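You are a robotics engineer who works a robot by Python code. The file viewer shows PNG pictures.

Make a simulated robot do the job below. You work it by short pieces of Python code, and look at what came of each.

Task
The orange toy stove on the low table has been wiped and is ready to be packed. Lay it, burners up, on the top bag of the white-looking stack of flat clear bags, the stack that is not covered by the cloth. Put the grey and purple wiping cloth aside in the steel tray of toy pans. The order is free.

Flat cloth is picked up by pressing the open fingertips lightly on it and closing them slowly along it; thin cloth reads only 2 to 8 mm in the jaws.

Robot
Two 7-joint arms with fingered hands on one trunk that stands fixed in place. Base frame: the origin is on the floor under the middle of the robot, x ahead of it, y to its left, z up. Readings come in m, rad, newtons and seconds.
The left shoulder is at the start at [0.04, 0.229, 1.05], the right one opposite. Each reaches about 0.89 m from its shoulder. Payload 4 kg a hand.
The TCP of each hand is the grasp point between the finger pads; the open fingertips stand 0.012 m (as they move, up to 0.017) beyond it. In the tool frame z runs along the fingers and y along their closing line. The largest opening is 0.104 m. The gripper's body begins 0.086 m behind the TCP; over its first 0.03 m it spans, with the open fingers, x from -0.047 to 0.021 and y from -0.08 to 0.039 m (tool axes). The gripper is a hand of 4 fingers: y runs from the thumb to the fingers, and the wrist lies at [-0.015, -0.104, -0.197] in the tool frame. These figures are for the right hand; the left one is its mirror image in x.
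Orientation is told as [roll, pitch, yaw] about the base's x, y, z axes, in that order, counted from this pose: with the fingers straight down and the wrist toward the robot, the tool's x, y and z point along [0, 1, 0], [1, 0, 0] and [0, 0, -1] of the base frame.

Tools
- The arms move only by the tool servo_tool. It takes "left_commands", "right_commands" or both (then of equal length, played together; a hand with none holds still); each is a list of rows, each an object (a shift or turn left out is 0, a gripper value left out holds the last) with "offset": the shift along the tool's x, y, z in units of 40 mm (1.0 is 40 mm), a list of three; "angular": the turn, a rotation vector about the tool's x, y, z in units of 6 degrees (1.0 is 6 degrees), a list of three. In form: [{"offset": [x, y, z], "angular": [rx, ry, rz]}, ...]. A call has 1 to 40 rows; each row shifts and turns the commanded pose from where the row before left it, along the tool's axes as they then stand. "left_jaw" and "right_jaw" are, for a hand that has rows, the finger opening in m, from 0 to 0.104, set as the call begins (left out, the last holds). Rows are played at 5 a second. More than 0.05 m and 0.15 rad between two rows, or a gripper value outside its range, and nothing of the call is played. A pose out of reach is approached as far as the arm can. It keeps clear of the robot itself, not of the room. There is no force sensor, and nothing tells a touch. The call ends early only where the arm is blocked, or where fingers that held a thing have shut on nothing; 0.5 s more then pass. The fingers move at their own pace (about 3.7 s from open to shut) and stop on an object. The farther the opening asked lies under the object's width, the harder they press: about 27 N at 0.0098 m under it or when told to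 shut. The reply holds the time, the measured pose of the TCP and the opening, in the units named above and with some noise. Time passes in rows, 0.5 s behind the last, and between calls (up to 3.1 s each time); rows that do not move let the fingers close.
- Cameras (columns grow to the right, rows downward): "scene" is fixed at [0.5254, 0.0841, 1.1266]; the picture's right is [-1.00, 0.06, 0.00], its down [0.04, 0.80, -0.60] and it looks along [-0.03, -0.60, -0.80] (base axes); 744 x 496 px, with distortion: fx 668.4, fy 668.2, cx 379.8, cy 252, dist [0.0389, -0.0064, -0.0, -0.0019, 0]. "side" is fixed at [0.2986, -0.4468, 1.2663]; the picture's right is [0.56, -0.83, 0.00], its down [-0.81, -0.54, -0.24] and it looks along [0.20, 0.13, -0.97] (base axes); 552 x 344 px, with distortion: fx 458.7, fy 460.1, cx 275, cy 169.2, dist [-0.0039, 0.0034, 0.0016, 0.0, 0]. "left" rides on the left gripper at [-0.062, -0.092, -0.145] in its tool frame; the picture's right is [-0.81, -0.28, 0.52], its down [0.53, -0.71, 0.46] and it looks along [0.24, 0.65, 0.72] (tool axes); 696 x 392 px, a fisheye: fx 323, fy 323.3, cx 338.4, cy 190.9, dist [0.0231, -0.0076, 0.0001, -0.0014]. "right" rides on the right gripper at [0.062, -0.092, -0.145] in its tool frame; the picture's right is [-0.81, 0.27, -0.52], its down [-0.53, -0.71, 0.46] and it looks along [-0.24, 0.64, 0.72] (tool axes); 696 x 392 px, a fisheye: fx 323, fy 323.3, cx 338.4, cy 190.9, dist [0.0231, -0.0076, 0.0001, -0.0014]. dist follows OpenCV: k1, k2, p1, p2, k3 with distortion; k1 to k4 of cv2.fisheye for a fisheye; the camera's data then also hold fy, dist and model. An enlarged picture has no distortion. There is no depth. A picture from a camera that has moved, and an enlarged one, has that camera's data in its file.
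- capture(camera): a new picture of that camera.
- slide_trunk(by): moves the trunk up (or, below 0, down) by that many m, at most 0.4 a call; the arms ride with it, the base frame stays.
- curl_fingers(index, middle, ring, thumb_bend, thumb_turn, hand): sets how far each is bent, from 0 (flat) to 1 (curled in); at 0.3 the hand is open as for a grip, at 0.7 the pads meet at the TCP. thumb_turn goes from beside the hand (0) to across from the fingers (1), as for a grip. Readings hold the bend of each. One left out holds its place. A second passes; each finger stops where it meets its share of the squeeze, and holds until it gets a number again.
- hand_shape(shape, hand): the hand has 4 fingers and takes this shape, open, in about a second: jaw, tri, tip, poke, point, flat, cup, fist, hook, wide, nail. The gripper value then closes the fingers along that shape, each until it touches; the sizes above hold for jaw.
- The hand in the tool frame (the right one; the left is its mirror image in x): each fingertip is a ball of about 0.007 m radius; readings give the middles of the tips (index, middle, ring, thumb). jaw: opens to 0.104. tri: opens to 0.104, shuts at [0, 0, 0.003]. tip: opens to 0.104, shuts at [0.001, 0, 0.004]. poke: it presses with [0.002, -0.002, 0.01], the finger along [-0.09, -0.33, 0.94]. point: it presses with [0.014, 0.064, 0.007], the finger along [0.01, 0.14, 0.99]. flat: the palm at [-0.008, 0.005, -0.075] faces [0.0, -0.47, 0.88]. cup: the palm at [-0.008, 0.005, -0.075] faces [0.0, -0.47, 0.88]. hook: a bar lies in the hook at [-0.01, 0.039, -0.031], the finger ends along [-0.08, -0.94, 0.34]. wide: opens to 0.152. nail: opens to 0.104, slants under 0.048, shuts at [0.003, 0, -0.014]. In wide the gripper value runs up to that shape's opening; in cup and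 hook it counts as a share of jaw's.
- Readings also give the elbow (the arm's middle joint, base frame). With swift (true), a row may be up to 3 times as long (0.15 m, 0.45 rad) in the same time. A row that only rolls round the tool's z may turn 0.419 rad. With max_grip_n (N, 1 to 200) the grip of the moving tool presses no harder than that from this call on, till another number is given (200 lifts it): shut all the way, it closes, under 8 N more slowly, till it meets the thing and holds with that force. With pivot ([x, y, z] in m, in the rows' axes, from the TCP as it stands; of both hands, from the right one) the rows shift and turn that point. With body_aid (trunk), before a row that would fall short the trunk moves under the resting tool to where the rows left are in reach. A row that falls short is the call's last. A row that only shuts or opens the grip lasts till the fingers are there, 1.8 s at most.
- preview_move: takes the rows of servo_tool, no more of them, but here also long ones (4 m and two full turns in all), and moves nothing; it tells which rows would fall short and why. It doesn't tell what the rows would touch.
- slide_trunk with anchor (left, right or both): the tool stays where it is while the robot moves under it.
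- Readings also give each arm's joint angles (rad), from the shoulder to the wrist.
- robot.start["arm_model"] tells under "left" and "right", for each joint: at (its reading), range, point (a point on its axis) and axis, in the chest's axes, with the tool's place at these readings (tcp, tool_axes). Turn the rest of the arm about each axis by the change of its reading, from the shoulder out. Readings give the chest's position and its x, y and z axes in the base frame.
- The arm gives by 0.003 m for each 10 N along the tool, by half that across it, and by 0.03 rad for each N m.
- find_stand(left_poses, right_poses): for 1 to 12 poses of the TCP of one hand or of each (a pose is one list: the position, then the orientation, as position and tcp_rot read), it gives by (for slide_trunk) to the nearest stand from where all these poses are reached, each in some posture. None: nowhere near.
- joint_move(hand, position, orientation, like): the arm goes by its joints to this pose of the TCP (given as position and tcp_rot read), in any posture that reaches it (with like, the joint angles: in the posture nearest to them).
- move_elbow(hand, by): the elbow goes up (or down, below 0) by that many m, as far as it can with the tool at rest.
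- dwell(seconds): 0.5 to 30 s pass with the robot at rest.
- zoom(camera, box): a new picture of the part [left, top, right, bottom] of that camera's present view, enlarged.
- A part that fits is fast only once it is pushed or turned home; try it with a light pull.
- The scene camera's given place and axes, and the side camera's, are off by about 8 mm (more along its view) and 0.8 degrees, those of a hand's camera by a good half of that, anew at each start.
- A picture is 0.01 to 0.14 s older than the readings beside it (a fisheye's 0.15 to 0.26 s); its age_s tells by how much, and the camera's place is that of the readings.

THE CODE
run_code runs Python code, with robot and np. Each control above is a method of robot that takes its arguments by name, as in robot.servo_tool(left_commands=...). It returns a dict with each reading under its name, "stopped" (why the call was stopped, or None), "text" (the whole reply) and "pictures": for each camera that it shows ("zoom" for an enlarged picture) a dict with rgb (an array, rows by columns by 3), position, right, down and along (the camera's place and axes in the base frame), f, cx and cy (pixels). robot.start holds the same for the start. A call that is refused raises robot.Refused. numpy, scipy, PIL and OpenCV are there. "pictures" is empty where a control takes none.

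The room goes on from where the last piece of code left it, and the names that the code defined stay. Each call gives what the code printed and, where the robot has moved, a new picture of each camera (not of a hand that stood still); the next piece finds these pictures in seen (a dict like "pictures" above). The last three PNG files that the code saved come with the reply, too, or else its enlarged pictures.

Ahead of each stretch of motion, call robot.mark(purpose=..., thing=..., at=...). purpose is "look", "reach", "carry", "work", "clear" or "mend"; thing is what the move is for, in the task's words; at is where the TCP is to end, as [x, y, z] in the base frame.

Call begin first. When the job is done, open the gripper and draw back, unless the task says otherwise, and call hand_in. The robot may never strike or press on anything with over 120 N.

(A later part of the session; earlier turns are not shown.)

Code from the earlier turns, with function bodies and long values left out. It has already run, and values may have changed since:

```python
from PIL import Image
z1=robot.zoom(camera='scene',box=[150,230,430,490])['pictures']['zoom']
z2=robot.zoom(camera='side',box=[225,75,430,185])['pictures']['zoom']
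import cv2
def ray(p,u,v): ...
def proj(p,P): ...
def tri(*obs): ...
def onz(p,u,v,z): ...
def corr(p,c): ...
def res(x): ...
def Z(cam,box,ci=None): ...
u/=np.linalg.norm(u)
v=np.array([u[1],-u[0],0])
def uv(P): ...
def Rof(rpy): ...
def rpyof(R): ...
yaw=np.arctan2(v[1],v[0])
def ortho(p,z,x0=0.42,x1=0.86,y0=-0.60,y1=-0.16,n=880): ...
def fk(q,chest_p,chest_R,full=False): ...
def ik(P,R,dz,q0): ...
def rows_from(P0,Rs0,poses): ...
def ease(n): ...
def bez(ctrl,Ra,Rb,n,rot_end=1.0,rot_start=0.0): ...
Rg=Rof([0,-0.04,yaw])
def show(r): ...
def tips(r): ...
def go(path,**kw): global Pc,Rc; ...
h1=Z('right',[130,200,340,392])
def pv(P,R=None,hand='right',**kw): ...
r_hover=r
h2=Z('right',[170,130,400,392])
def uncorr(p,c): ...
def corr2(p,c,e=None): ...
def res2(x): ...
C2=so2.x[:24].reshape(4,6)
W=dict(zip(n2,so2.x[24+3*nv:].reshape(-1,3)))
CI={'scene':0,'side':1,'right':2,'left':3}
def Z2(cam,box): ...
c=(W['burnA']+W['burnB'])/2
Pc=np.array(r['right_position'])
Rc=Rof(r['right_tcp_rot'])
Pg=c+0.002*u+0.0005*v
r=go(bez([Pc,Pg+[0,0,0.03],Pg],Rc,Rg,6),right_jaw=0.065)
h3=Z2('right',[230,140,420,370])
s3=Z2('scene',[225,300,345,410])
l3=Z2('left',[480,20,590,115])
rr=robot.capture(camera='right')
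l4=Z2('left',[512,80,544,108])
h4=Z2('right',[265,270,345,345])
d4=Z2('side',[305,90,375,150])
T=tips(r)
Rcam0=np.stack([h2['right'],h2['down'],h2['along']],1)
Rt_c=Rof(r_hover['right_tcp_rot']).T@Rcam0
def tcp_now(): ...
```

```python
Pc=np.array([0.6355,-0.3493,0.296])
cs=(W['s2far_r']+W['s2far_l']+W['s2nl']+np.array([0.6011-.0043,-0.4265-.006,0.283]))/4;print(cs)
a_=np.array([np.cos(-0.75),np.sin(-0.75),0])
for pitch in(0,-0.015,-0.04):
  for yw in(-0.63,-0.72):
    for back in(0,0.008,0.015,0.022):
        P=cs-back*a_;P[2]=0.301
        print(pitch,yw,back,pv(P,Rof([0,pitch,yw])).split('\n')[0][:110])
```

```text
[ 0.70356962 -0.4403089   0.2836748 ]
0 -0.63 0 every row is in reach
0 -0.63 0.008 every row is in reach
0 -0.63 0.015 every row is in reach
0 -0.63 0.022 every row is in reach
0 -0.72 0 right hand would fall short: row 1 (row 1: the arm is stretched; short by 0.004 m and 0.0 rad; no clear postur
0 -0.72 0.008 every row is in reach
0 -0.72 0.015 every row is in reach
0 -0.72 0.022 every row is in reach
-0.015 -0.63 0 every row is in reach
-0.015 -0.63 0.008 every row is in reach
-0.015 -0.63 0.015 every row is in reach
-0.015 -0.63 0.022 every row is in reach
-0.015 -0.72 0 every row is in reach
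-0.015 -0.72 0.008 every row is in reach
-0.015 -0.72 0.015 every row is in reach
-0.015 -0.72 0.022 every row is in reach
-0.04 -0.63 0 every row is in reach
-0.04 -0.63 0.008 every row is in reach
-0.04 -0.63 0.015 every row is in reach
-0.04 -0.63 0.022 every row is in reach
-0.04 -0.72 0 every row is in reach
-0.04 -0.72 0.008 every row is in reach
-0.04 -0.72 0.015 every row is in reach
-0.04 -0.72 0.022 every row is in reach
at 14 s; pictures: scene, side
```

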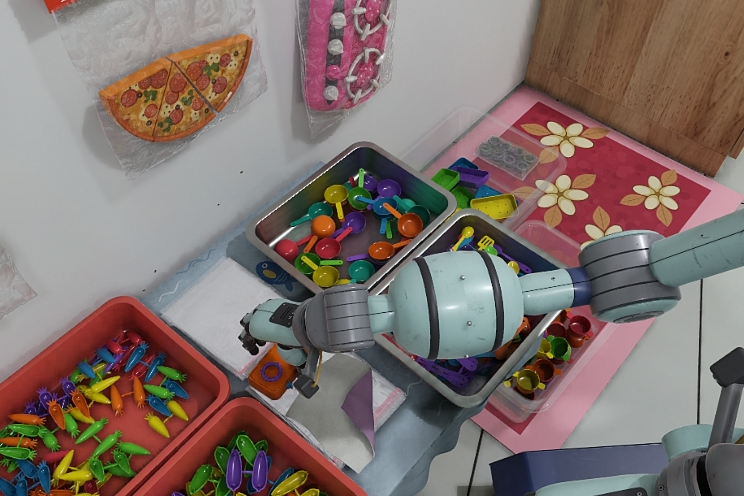

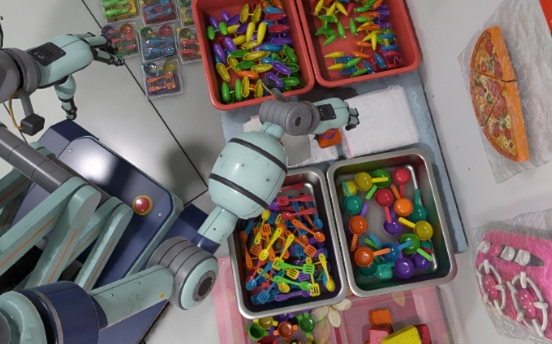

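```python
Rg=Rof([0,-0.012,yaw]);Pg=np.array([0.634,-0.3487,0.3005])
robot.mark(purpose='reach',thing='orange toy stove',at=[float(x) for x in Pg])
r=go([(Pg,Rg),(Pg,Rg)],right_jaw=0.03,max_grip_n=12)
r_grip=r
h5=Z2('right',[230,140,420,370]);s5=Z2('scene',[225,300,345,410]);l5=Z2('left',[500,65,565,110])
```

```text
aim [ 0.634  -0.3487  0.3005] [ 0.    -0.012 -0.63 ]
stopped None t 14.7 pos [0.6344, -0.349, 0.3004] rot [0.003, -0.013, -0.629] w 0.0502 
tips [[0.0063, 0.0308, 0.0041], [-0.0113, 0.0295, 0.0038], [-0.0278, 0.029, 0.0001], [0.0004, -0.0356, 0.003]] bend [0.52, 0.52, 0.54, 0.48, 1.0] 
q [0.464, 0.281, -0.213, 1.203, -0.117, -1.124, 0.817] elbow [0.2169, -0.3166, 0.5156] trunk [-0.005, 0.502] [0.0109, 0.0, 0.8005] left [0.3834, -0.0296, 0.5741]
tips base [[0.6631, -0.362, 0.2967], [0.6517, -0.3755, 0.2969], [0.6415, -0.3885, 0.3006], [0.6059, -0.3277, 0.2969]]
at 15 s; pictures: scene, right, side, 109_zoom.png, 110_zoom.png, 111_zoom.png
```

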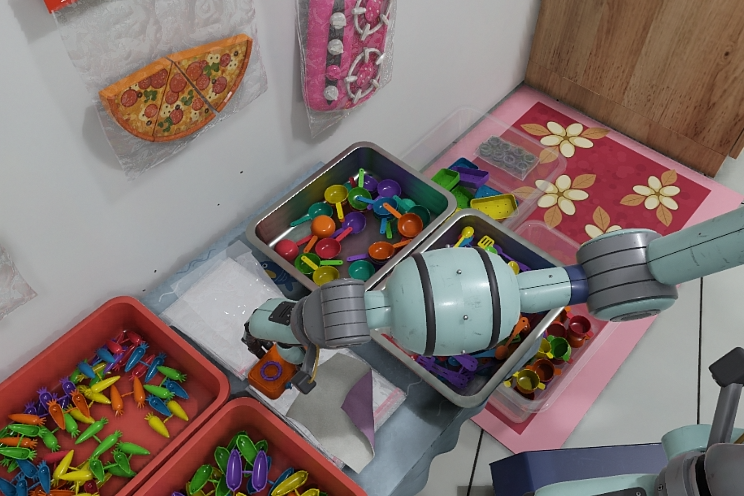

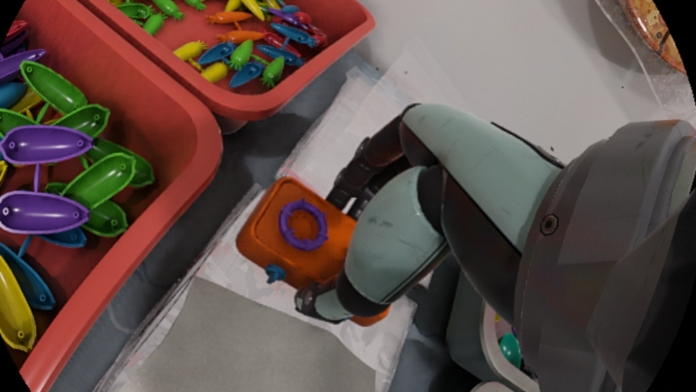

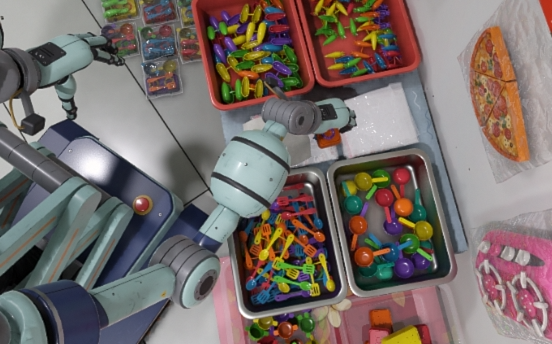

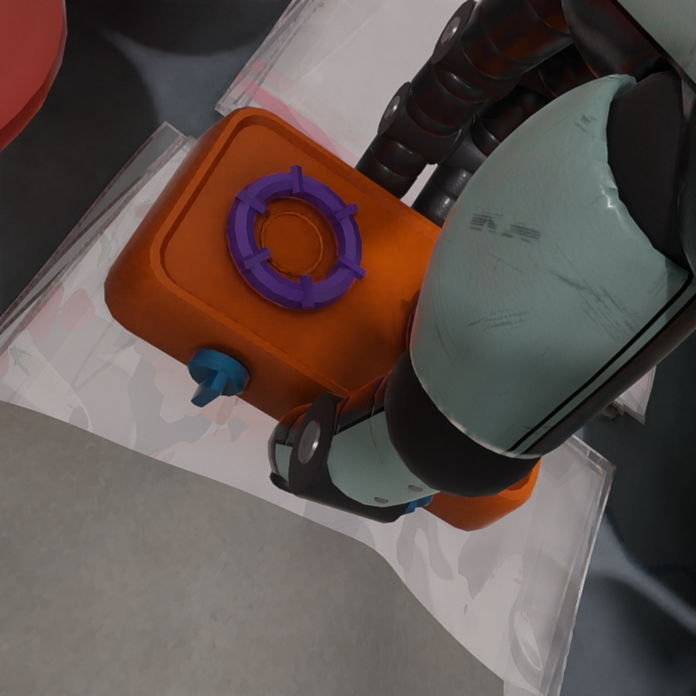

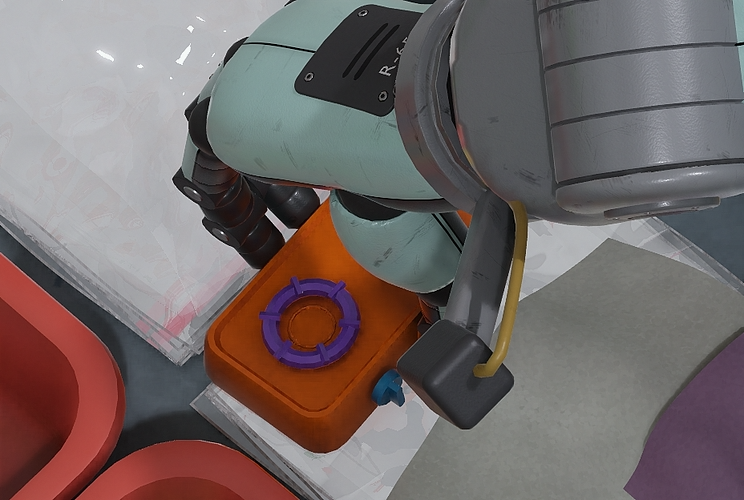

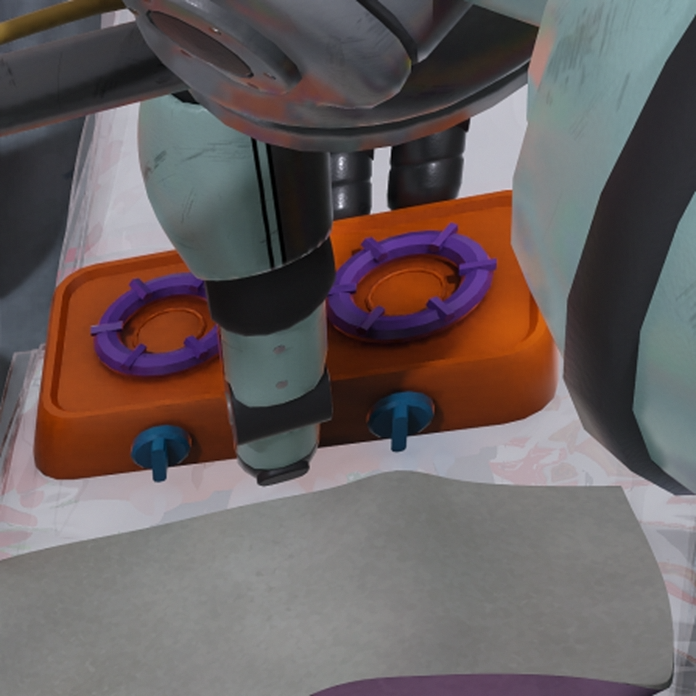

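```python
s6=Z2('scene',[145,225,325,400]);h6=Z2('right',[260,30,470,230]);d6=Z2('side',[310,65,440,165])
```

```text
at 16 s; pictures: 113_zoom.png, 114_zoom.png, 115_zoom.png
```

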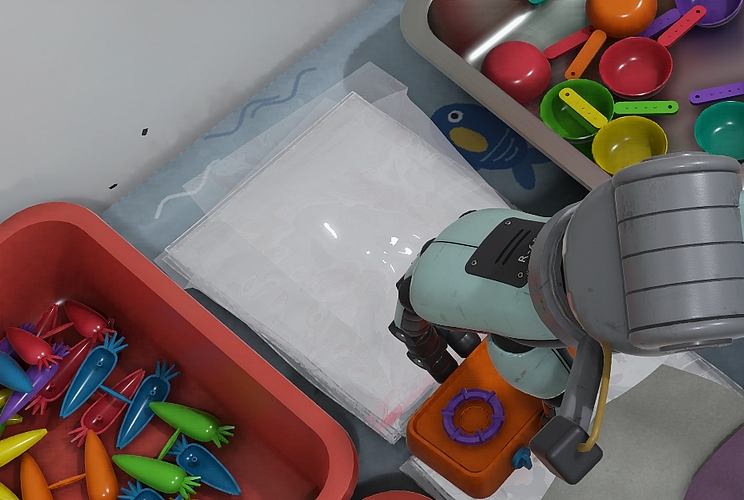

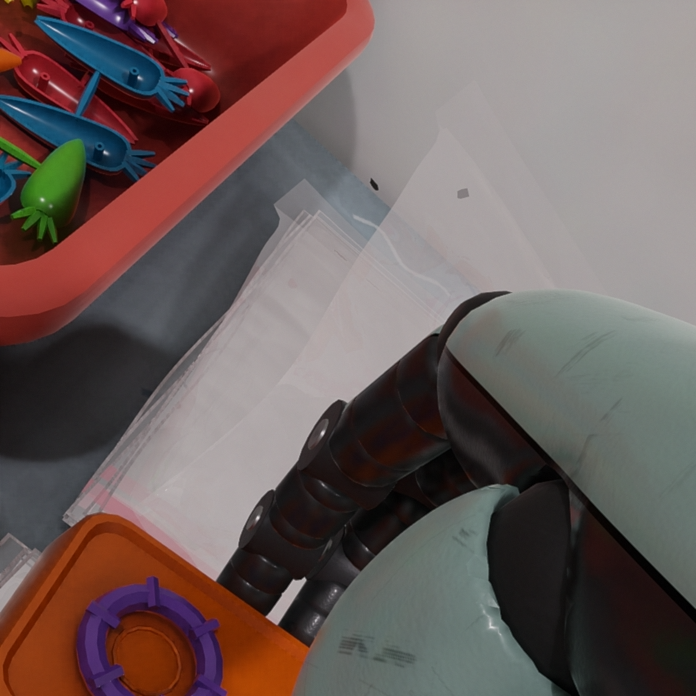

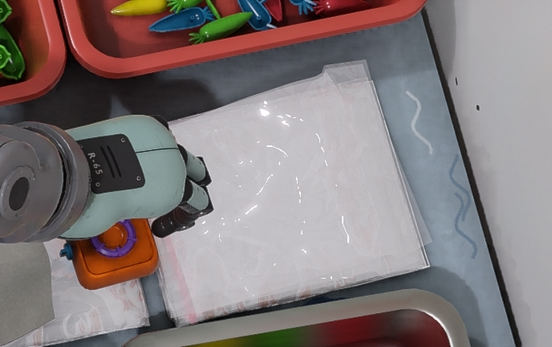

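```python
print(tri((h6,475,80),(s6,185,190),(d6,366,60)),tri((s6,370,62),(d6,432,243)))
Pp=cs-0.008*a_;Pp[2]=0.304
robot.mark(purpose='carry',thing='orange toy stove',at=[float(x) for x in Pp])
r=go([(Pg+[0,0,dz],Rg) for dz in(0.002,0.005,0.010,0.017,0.025)])
s7=Z2('scene',[145,225,325,400]);h7=Z2('right',[220,50,440,330]);d7=Z2('side',[290,65,440,165])
```

```text
(array([ 0.7826, -0.4383,  0.3555]), [0.001, 0.0019, 0.0013]) (array([ 0.7092, -0.5329,  0.3282]), [0.0062, 0.0062])
aim [ 0.634  -0.3487  0.3255] [ 0.    -0.012 -0.63 ]
stopped None t 18.0 pos [0.6331, -0.3491, 0.3249] rot [0.003, -0.012, -0.629] w 0.0472 
tips [[0.0065, 0.0297, 0.0037], [-0.0113, 0.0295, 0.0038], [-0.0279, 0.0298, 0.0011], [0.0003, -0.0337, 0.003]] bend [0.52, 0.53, 0.54, 0.51, 1.0] 
q [0.464, 0.29, -0.204, 1.281, -0.103, -1.199, 0.796] elbow [0.2113, -0.319, 0.5174] trunk [-0.005, 0.502] [0.011, -0.0004, 0.7998] left [0.3835, -0.0297, 0.574]
tips base [[0.661, -0.3613, 0.3216], [0.6503, -0.3756, 0.3214], [0.6408, -0.3892, 0.3241], [0.6061, -0.329, 0.3215]]
at 18 s; pictures: scene, right, side, 117_zoom.png, 118_zoom.png, 119_zoom.png
```

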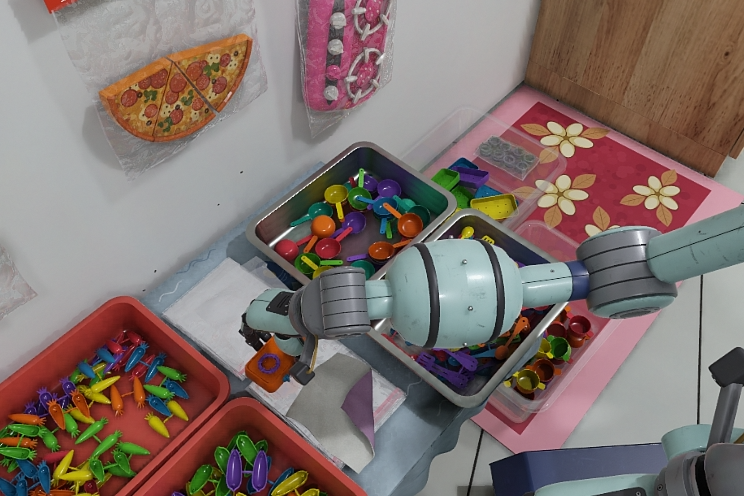

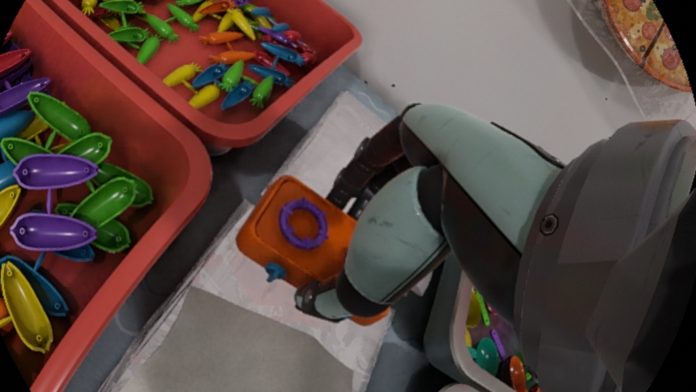

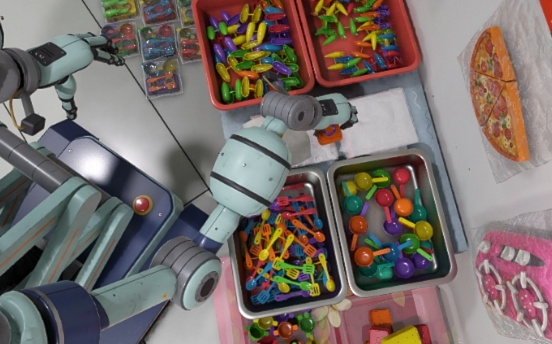

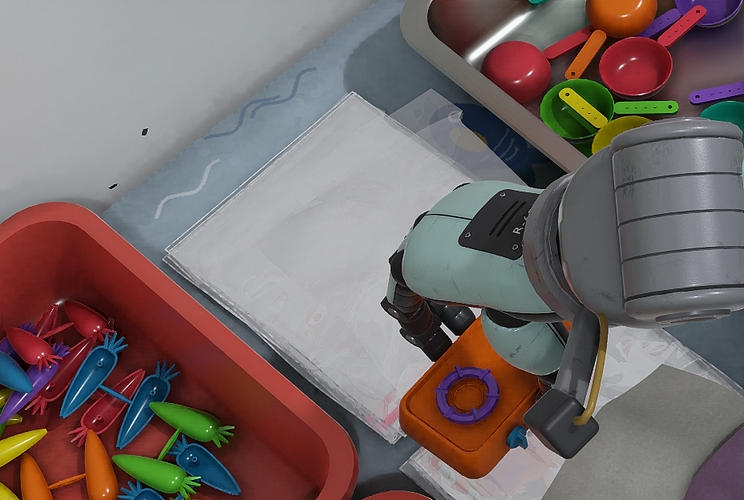

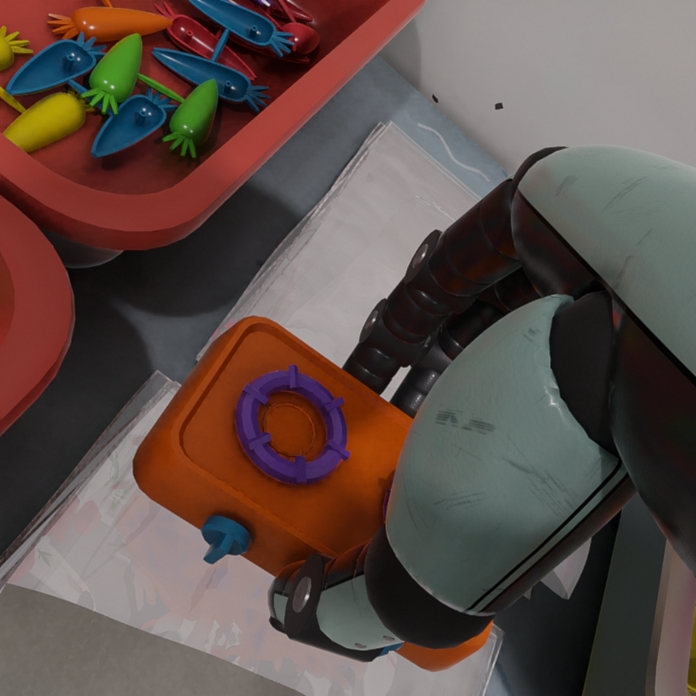

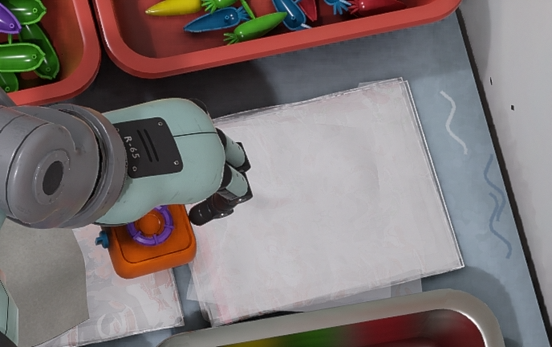

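```python
def enh(p,name,lo=2,hi=98):
    im=p['rgb'];lab=cv2.cvtColor(np.ascontiguousarray(im),cv2.COLOR_RGB2LAB)
    lab[...,0]=cv2.createCLAHE(clipLimit=4,tileGridSize=(4,4)).apply(lab[...,0])
    o=cv2.cvtColor(lab,cv2.COLOR_LAB2RGB);Image.fromarray(o).save(name)
s8=Z2('scene',[155,240,310,380]);d8=Z2('side',[325,80,425,160]);h8=Z2('right',[340,250,450,350])
enh(s8,'a.png');enh(d8,'b.png');enh(h8,'c.png')
print(tri((s7,432,88),(d7,422,290)),onz(s7,432,88,0.285),onz(d7,422,280,.285))
```

```text
(array([ 0.678 , -0.5277,  0.3078]), [0.0044, 0.0044]) [ 0.678  -0.5421  0.285 ] [ 0.6974 -0.5278  0.285 ]
at 18 s; pictures: a.png, b.png, c.png
```

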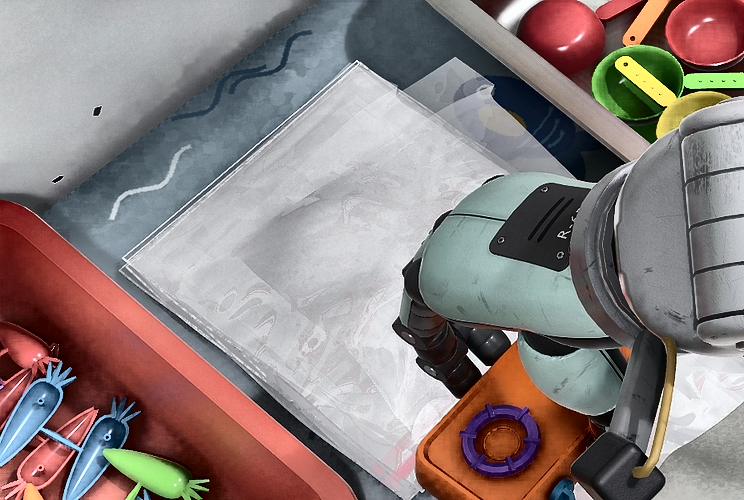

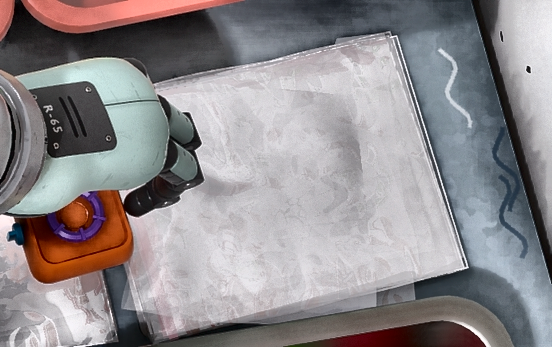

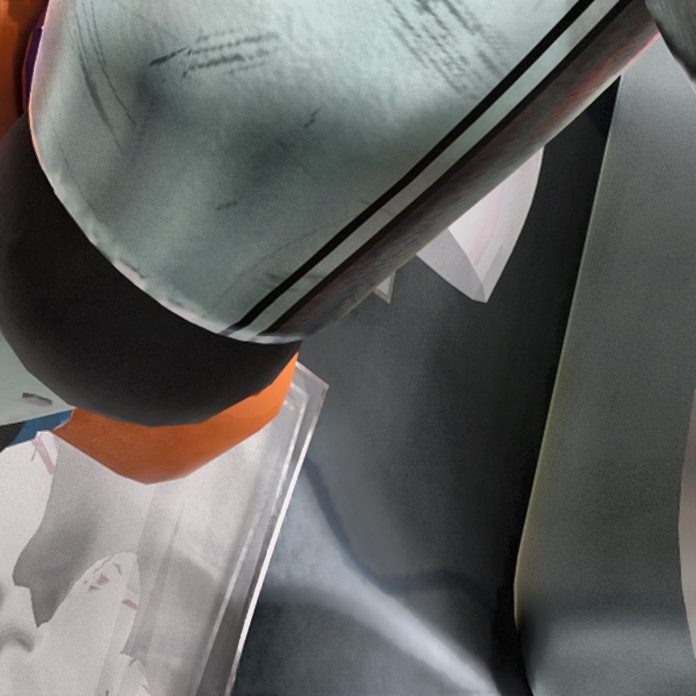

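```python
print('near right',tri((h8,485,302),(d8,122,310)))
print('far right',tri((s8,455,57),(d8,414,300)))
print('notch',tri((s8,493,86),(d8,377,305)))
print('stack near right',tri((h8,388,302),(d8,146,343)))
print('stack far right',tri((s8,358,61),(d8,468,268)))
print('stack far left',tri((s8,121,260),(d8,397,35),(h7,391,121)))
h9=Z2('right',[250,70,410,220]);l9=Z2('left',[485,40,590,115]);s9=Z2('scene',[205,300,290,385])
enh(h9,'a.png');enh(l9,'b.png');enh(s9,'c.png')
```

```text
near right (array([ 0.592 , -0.4117,  0.3187]), [0.0009, 0.0009])
far right (array([ 0.678 , -0.5283,  0.3059]), [0.0036, 0.0036])
notch (array([ 0.6634, -0.5135,  0.3054]), [0.0057, 0.0057])
stack near right (array([ 0.5952, -0.43  ,  0.285 ]), [0.0015, 0.0015])
stack far right (array([ 0.722 , -0.5459,  0.2805]), [0.0004, 0.0004])
stack far left (array([ 0.8127, -0.4491,  0.2825]), [0.0009, 0.0009, 0.0011])
at 18 s; pictures: a.png, b.png, c.png
```

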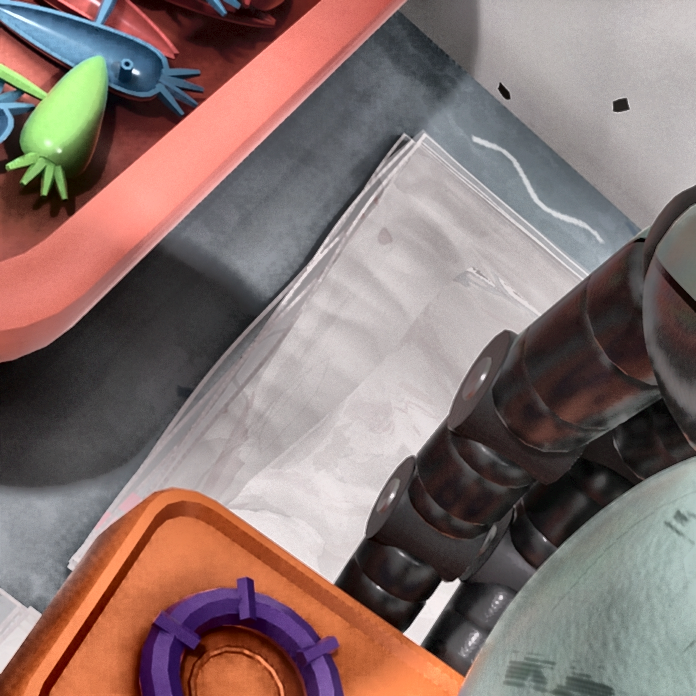

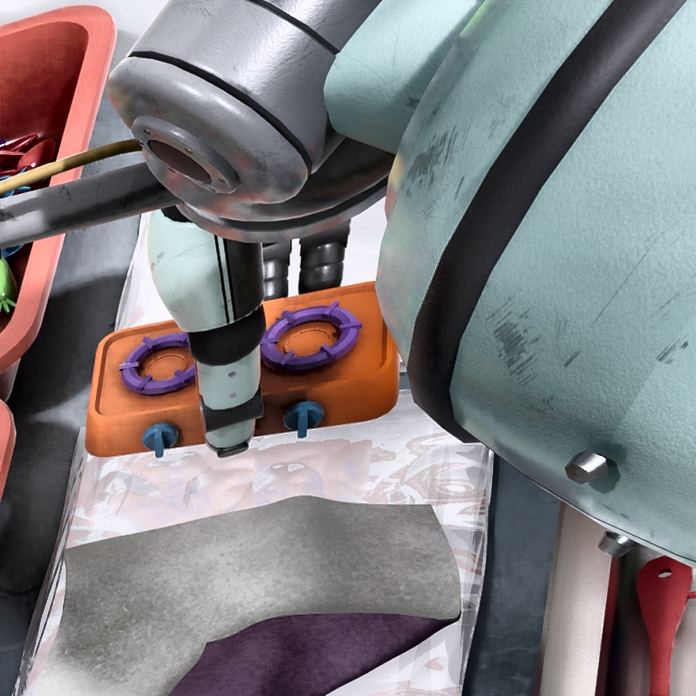

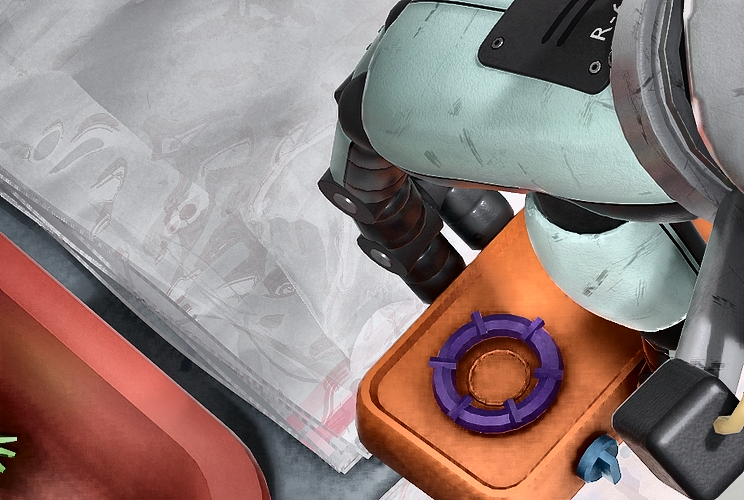

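```python
def uv(P):return np.array([(P-c)@u,(P-c)@v,P[2]]).round(4)
fl=tri((s8,237,257),(h9,465,270));print('far left now',fl,uv(fl[0]))
for z in(.28,.285,.29,.295,.3):
    P=onz(s8,455,57,z);Q=onz(s8,493,86,z);print(P,uv(P),proj(d8,P).round(),proj(d8,Q).round())
z1n=corr2(z1,C2[0]);z2n=corr2(z2,C2[1]);h1n=corr2(h1,C2[2])
print('orig far right',uv(W['s2far_r']),'orig far left',uv(W['s2far_l']),'near right now',uv(np.array([0.592,-0.4117,0.3187])),'stack near right',uv(np.array([0.5952,-0.43,0.285])),'stack near left',uv(W['s2nl']))
im,px=ortho(s8,0.286,0.56,0.86,-0.59,-0.29,800);enh({'rgb':im},'a.png')
im,px=ortho(z1n,0.286,0.56,0.86,-0.59,-0.29,800);enh({'rgb':im},'b.png')
d9=Z2('side',[325,110,385,160]);enh(d9,'c.png')
```

```text
far left now (array([ 0.7629, -0.4409,  0.2895]), [0.0014, 0.0014]) [0.0035 0.1592 0.2895]
[ 0.6794 -0.5455  0.28  ] [-0.1302  0.1534  0.28  ] [[425. 334.]] [[379. 343.]]
[ 0.6785 -0.5418  0.285 ] [-0.1278  0.1505  0.285 ] [[420. 329.]] [[375. 339.]]
[ 0.6776 -0.5381  0.29  ] [-0.1253  0.1475  0.29  ] [[416. 324.]] [[370. 333.]]
[ 0.6767 -0.5343  0.295 ] [-0.1228  0.1446  0.295 ] [[411. 319.]] [[366. 328.]]
[ 0.6757 -0.5306  0.3   ] [-0.1204  0.1416  0.3   ] [[407. 314.]] [[362. 323.]]
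orig far right [-0.1077  0.1864  0.2852] orig far left [0.0248 0.2019 0.2873] near right now [-0.0736  0.0039  0.3187] stack near right [-0.0865  0.0173  0.285 ] stack near left [0.0465 0.0353 0.2792]
at 18 s; pictures: a.png, b.png, c.png
```

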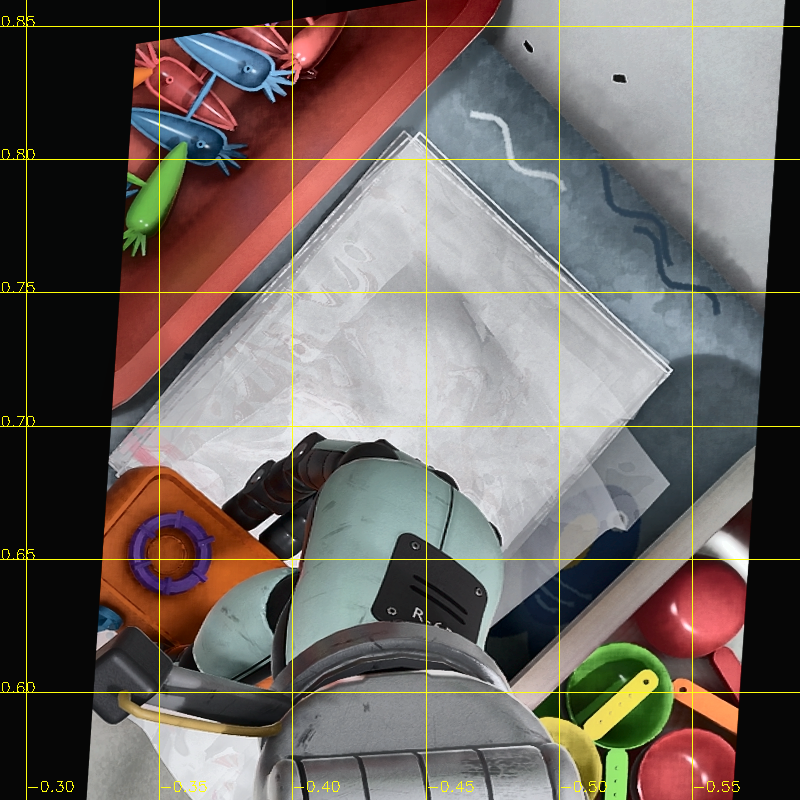

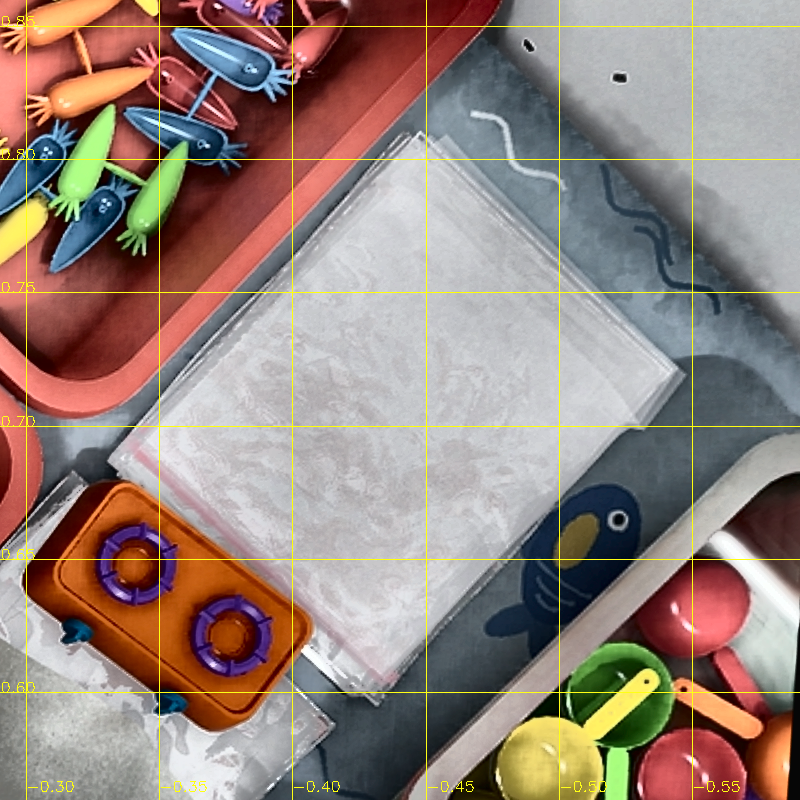

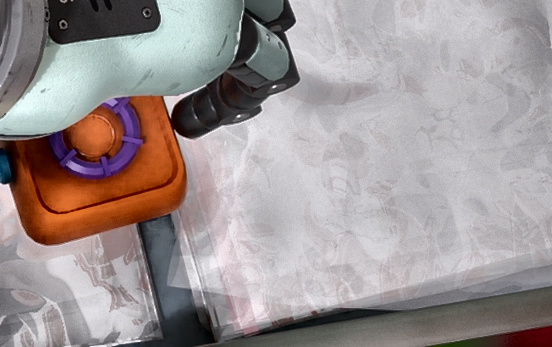

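```python
Pb=Pg+0.003*u+0.001*v+[0,0,0.001]
robot.mark(purpose='mend',thing='top bag of the white-looking stack, caught with the stove',at=[float(x) for x in Pb])
r=go(bez([Pc,Pb+[0,0,0.01],Pb],Rc,Rg,6))
s10=Z2('scene',[145,225,325,400]);h10=Z2('right',[220,30,460,330]);d10=Z2('side',[290,65,440,165])
```

```text
aim [ 0.6366 -0.3469  0.3015] [ 0.    -0.012 -0.63 ]
stopped None t 19.5 pos [0.6348, -0.3482, 0.3016] rot [0.003, -0.011, -0.625] w 0.0472 
tips [[0.0065, 0.0297, 0.0037], [-0.0113, 0.0295, 0.0038], [-0.0279, 0.0298, 0.0011], [0.0003, -0.0337, 0.003]] bend [0.52, 0.53, 0.54, 0.51, 1.0] 
q [0.471, 0.272, -0.211, 1.194, -0.124, -1.124, 0.815] elbow [0.2144, -0.3126, 0.5176] trunk [-0.005, 0.502] [0.0109, -0.0004, 0.7998] left [0.3835, -0.0297, 0.574]
tips base [[0.6627, -0.3603, 0.2982], [0.6522, -0.3746, 0.2981], [0.6427, -0.3883, 0.3007], [0.6077, -0.3283, 0.2982]]
at 20 s; pictures: scene, right, side, 129_zoom.png, 130_zoom.png, 131_zoom.png
```

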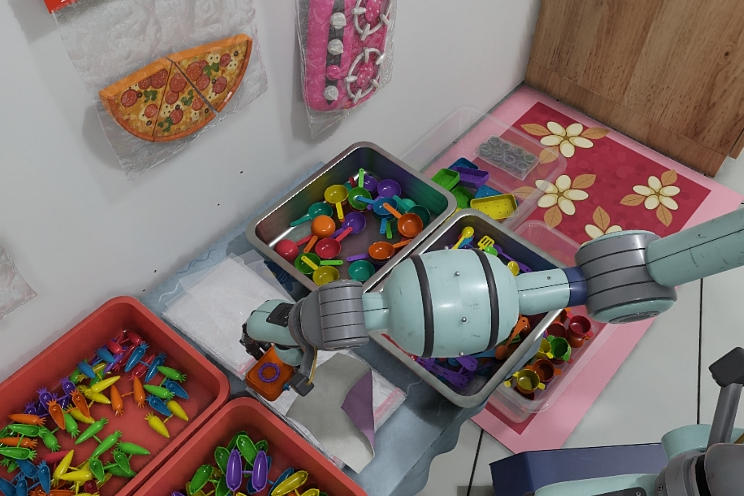

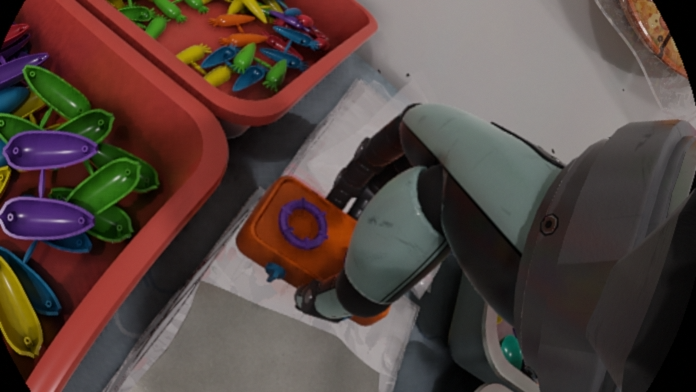

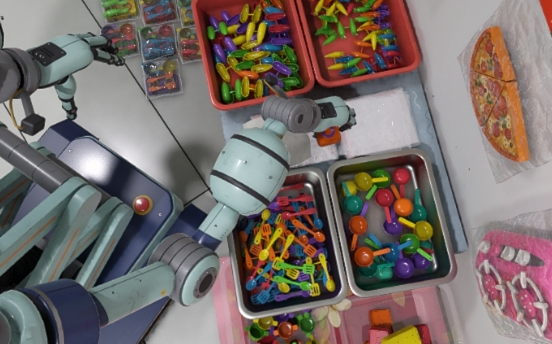

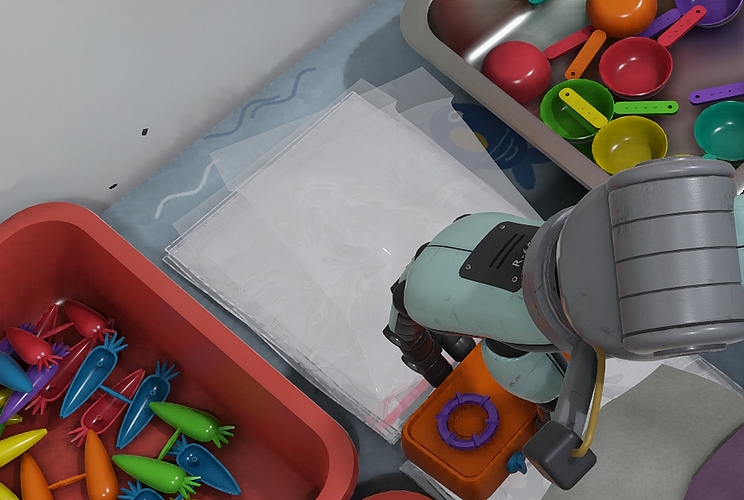

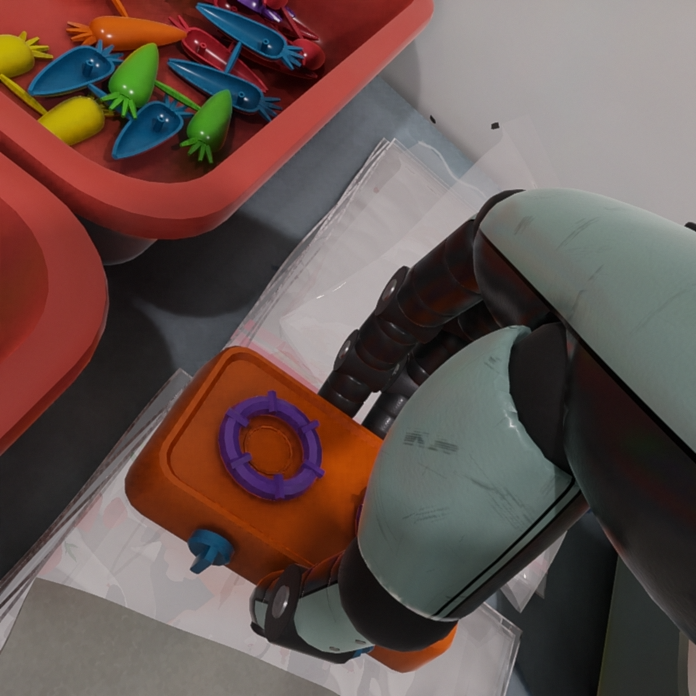

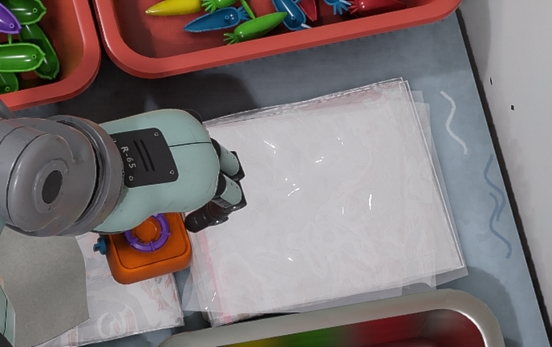

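```python
s11=Z2('scene',[150,235,305,380]);d11=Z2('side',[330,80,435,165]);h11=Z2('right',[270,55,450,205])
enh(s11,'a.png');enh(d11,'b.png');enh(h11,'c.png')
for n,o in {'top far left':[(s10,210,153),(h10,527,115)],'2nd far left':[(s10,174,223),(h10,417,104),(d10,421,90)],'top far right':[(s10,424,67),(d10,437,290)],'2nd far right':[(s10,358,78),(d10,467,274)]}.items():
    P,e=tri(*o);print(n,P,e,uv(P),proj(d10,P).round())
```

```text
top far left [ 0.7779 -0.4679  0.3388] [0.0013, 0.0013] [-0.0095  0.1872  0.3388] [[428. 101.]]
2nd far left [ 0.8073 -0.4545  0.3001] [0.0042, 0.0109, 0.0078] [0.0187 0.2031 0.3001] [[417.  79.]]
top far right [ 0.6805 -0.5349  0.3165] [0.0036, 0.0036] [-0.121   0.148   0.3165] [[432. 294.]]
2nd far right [ 0.7174 -0.5498  0.2867] [0.001, 0.001] [-0.1113  0.1866  0.2867] [[468. 273.]]
at 20 s; pictures: a.png, b.png, c.png
```

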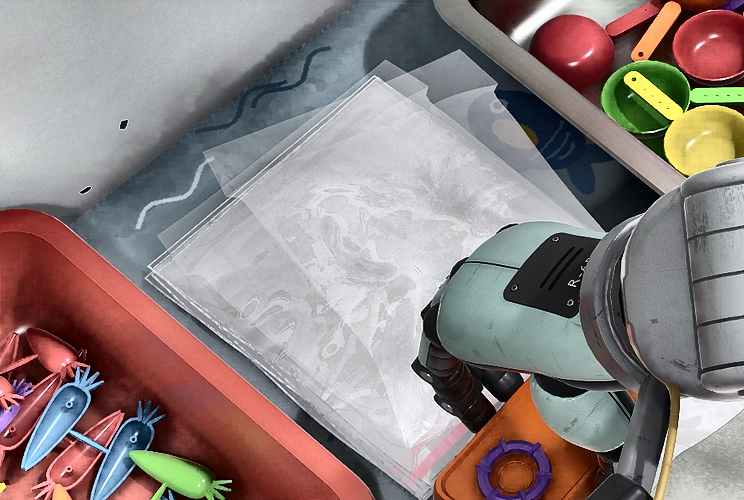

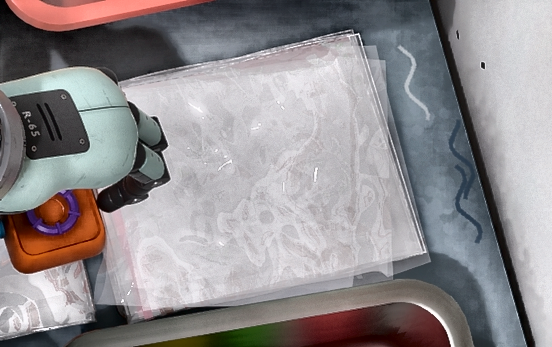

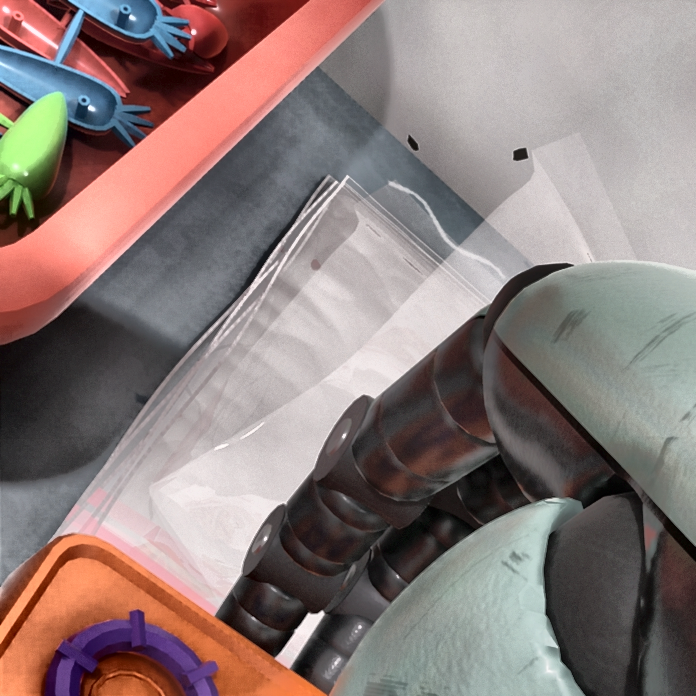

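```python
r=go([(Pb+[0,0,0.0005],Rg),(Pb+[0,0,0.001],Rg),(Pb+[0,0,0.0012],Rg),(Pb+[0,0,0.0014],Rg)],right_jaw=0.076)
s12=Z2('scene',[150,235,325,400]);d12=Z2('side',[300,75,435,165]);h12=Z2('right',[220,50,460,330])
enh(s12,'a.png');enh(d12,'b.png');enh(h12,'c.png')
```

```text
aim [ 0.6366 -0.3469  0.3029] [ 0.    -0.012 -0.63 ]
stopped None t 21.5 pos [0.6371, -0.3468, 0.303] rot [0.001, -0.009, -0.627] w 0.0796 
tips [[0.0059, 0.0469, 0.0048], [-0.0103, 0.0444, 0.0042], [-0.0284, 0.046, 0.0003], [0.0004, -0.0459, 0.003]] bend [0.4, 0.41, 0.41, 0.39, 0.99] 
q [0.471, 0.272, -0.211, 1.197, -0.122, -1.127, 0.815] elbow [0.2144, -0.3126, 0.5176] trunk [-0.005, 0.502] [0.011, -0.0004, 0.7998] left [0.3835, -0.0297, 0.574]
tips base [[0.6786, -0.3696, 0.2986], [0.667, -0.3812, 0.2992], [0.6577, -0.3968, 0.3031], [0.6002, -0.3196, 0.2996]]
at 22 s; pictures: scene, right, side, a.png, b.png, c.png
```

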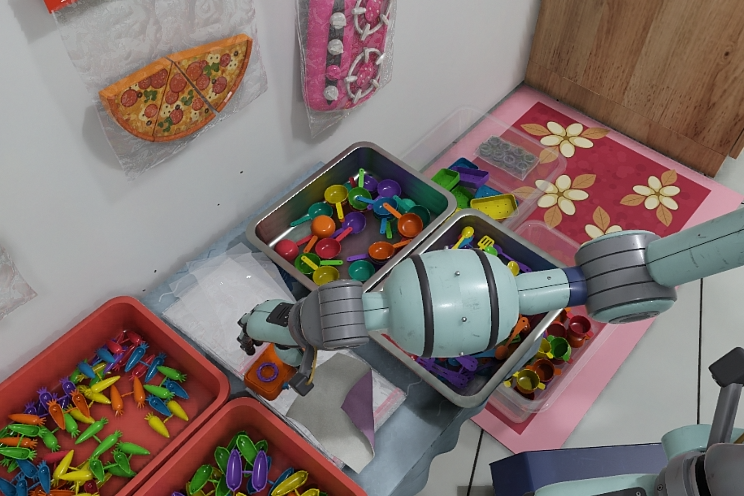

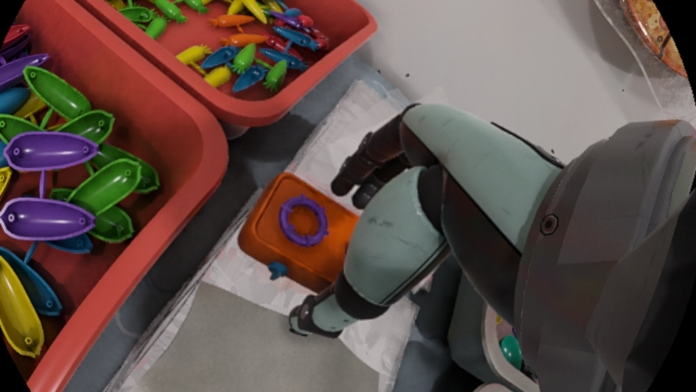

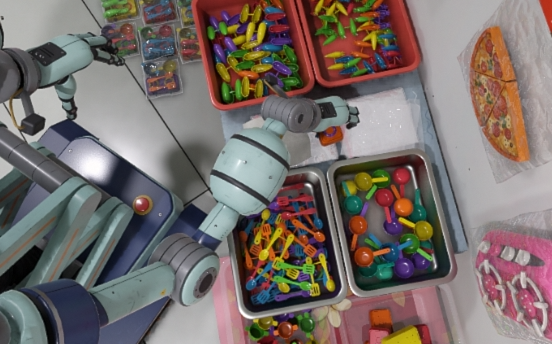

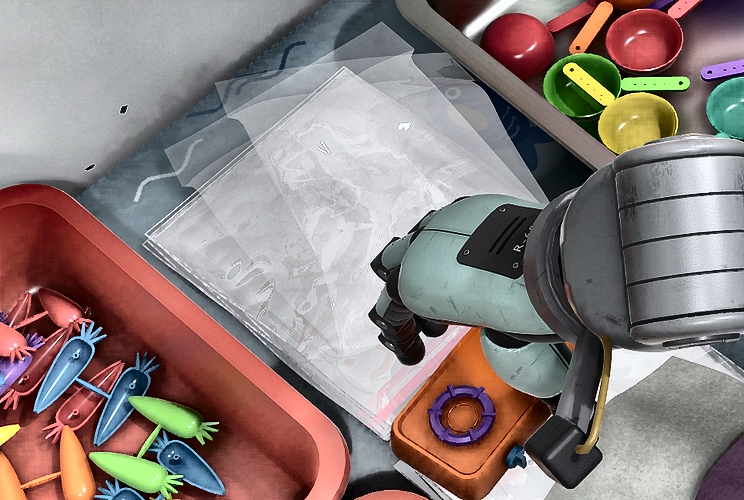

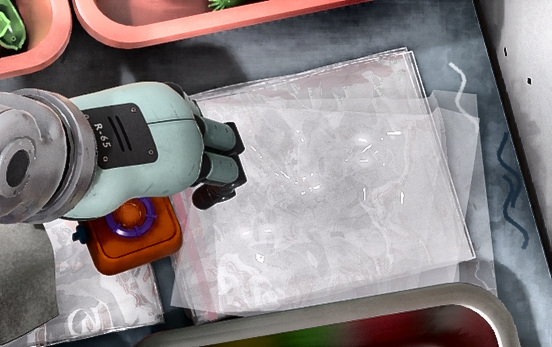

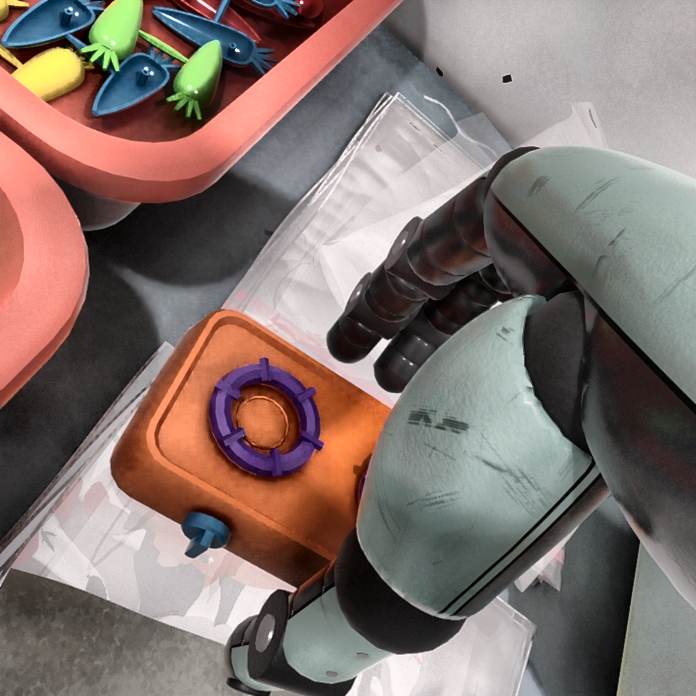

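```python
s13=Z2('scene',[160,235,305,365]);d13=Z2('side',[330,85,440,165]);h13=Z2('right',[290,70,440,200])
enh(s13,'a.png');enh(d13,'b.png');enh(h13,'c.png')
for n,o in {'top far left':[(s12,215,82),(h12,592,102)],'2nd far left':[(s12,163,150),(h12,483,111)],'top near left':[(s12,345,310),(h12,320,246)]}.items():
    P,e=tri(*o);print(n,P,e,uv(P),proj(d12,P).round())
for z in(.28,.29,.30,.31):
    P=onz(s12,450,53,z);Q=onz(s12,381,22,z);print(uv(P),proj(d12,P).round(),uv(Q),proj(d12,Q).round())
print(uv(onz(d12,171,305,.29)))
```

```text
top far left [ 0.7706 -0.4987  0.3368] [0.0004, 0.0004] [-0.0387  0.1995  0.3368] [[476. 115.]]
2nd far left [ 0.805  -0.4915  0.293 ] [0.0003, 0.0003] [-0.0126  0.223   0.293 ] [[472.  90.]]
top near left [ 0.7104 -0.38    0.2998] [0.01, 0.01] [0.0218 0.0809 0.2998] [[227. 111.]]
[-0.1419  0.1475  0.28  ] [[436. 338.]] [-0.1385  0.1909  0.28  ] [[502. 309.]]
[-0.1368  0.1417  0.29  ] [[428. 329.]] [-0.1335  0.1846  0.29  ] [[494. 300.]]
[-0.1318  0.1359  0.3   ] [[420. 320.]] [-0.1285  0.1783  0.3   ] [[486. 290.]]
[-0.1267  0.1302  0.31  ] [[412. 311.]] [-0.1234  0.172   0.31  ] [[478. 281.]]
[-0.074   0.0091  0.29  ]
at 22 s; pictures: a.png, b.png, c.png
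```

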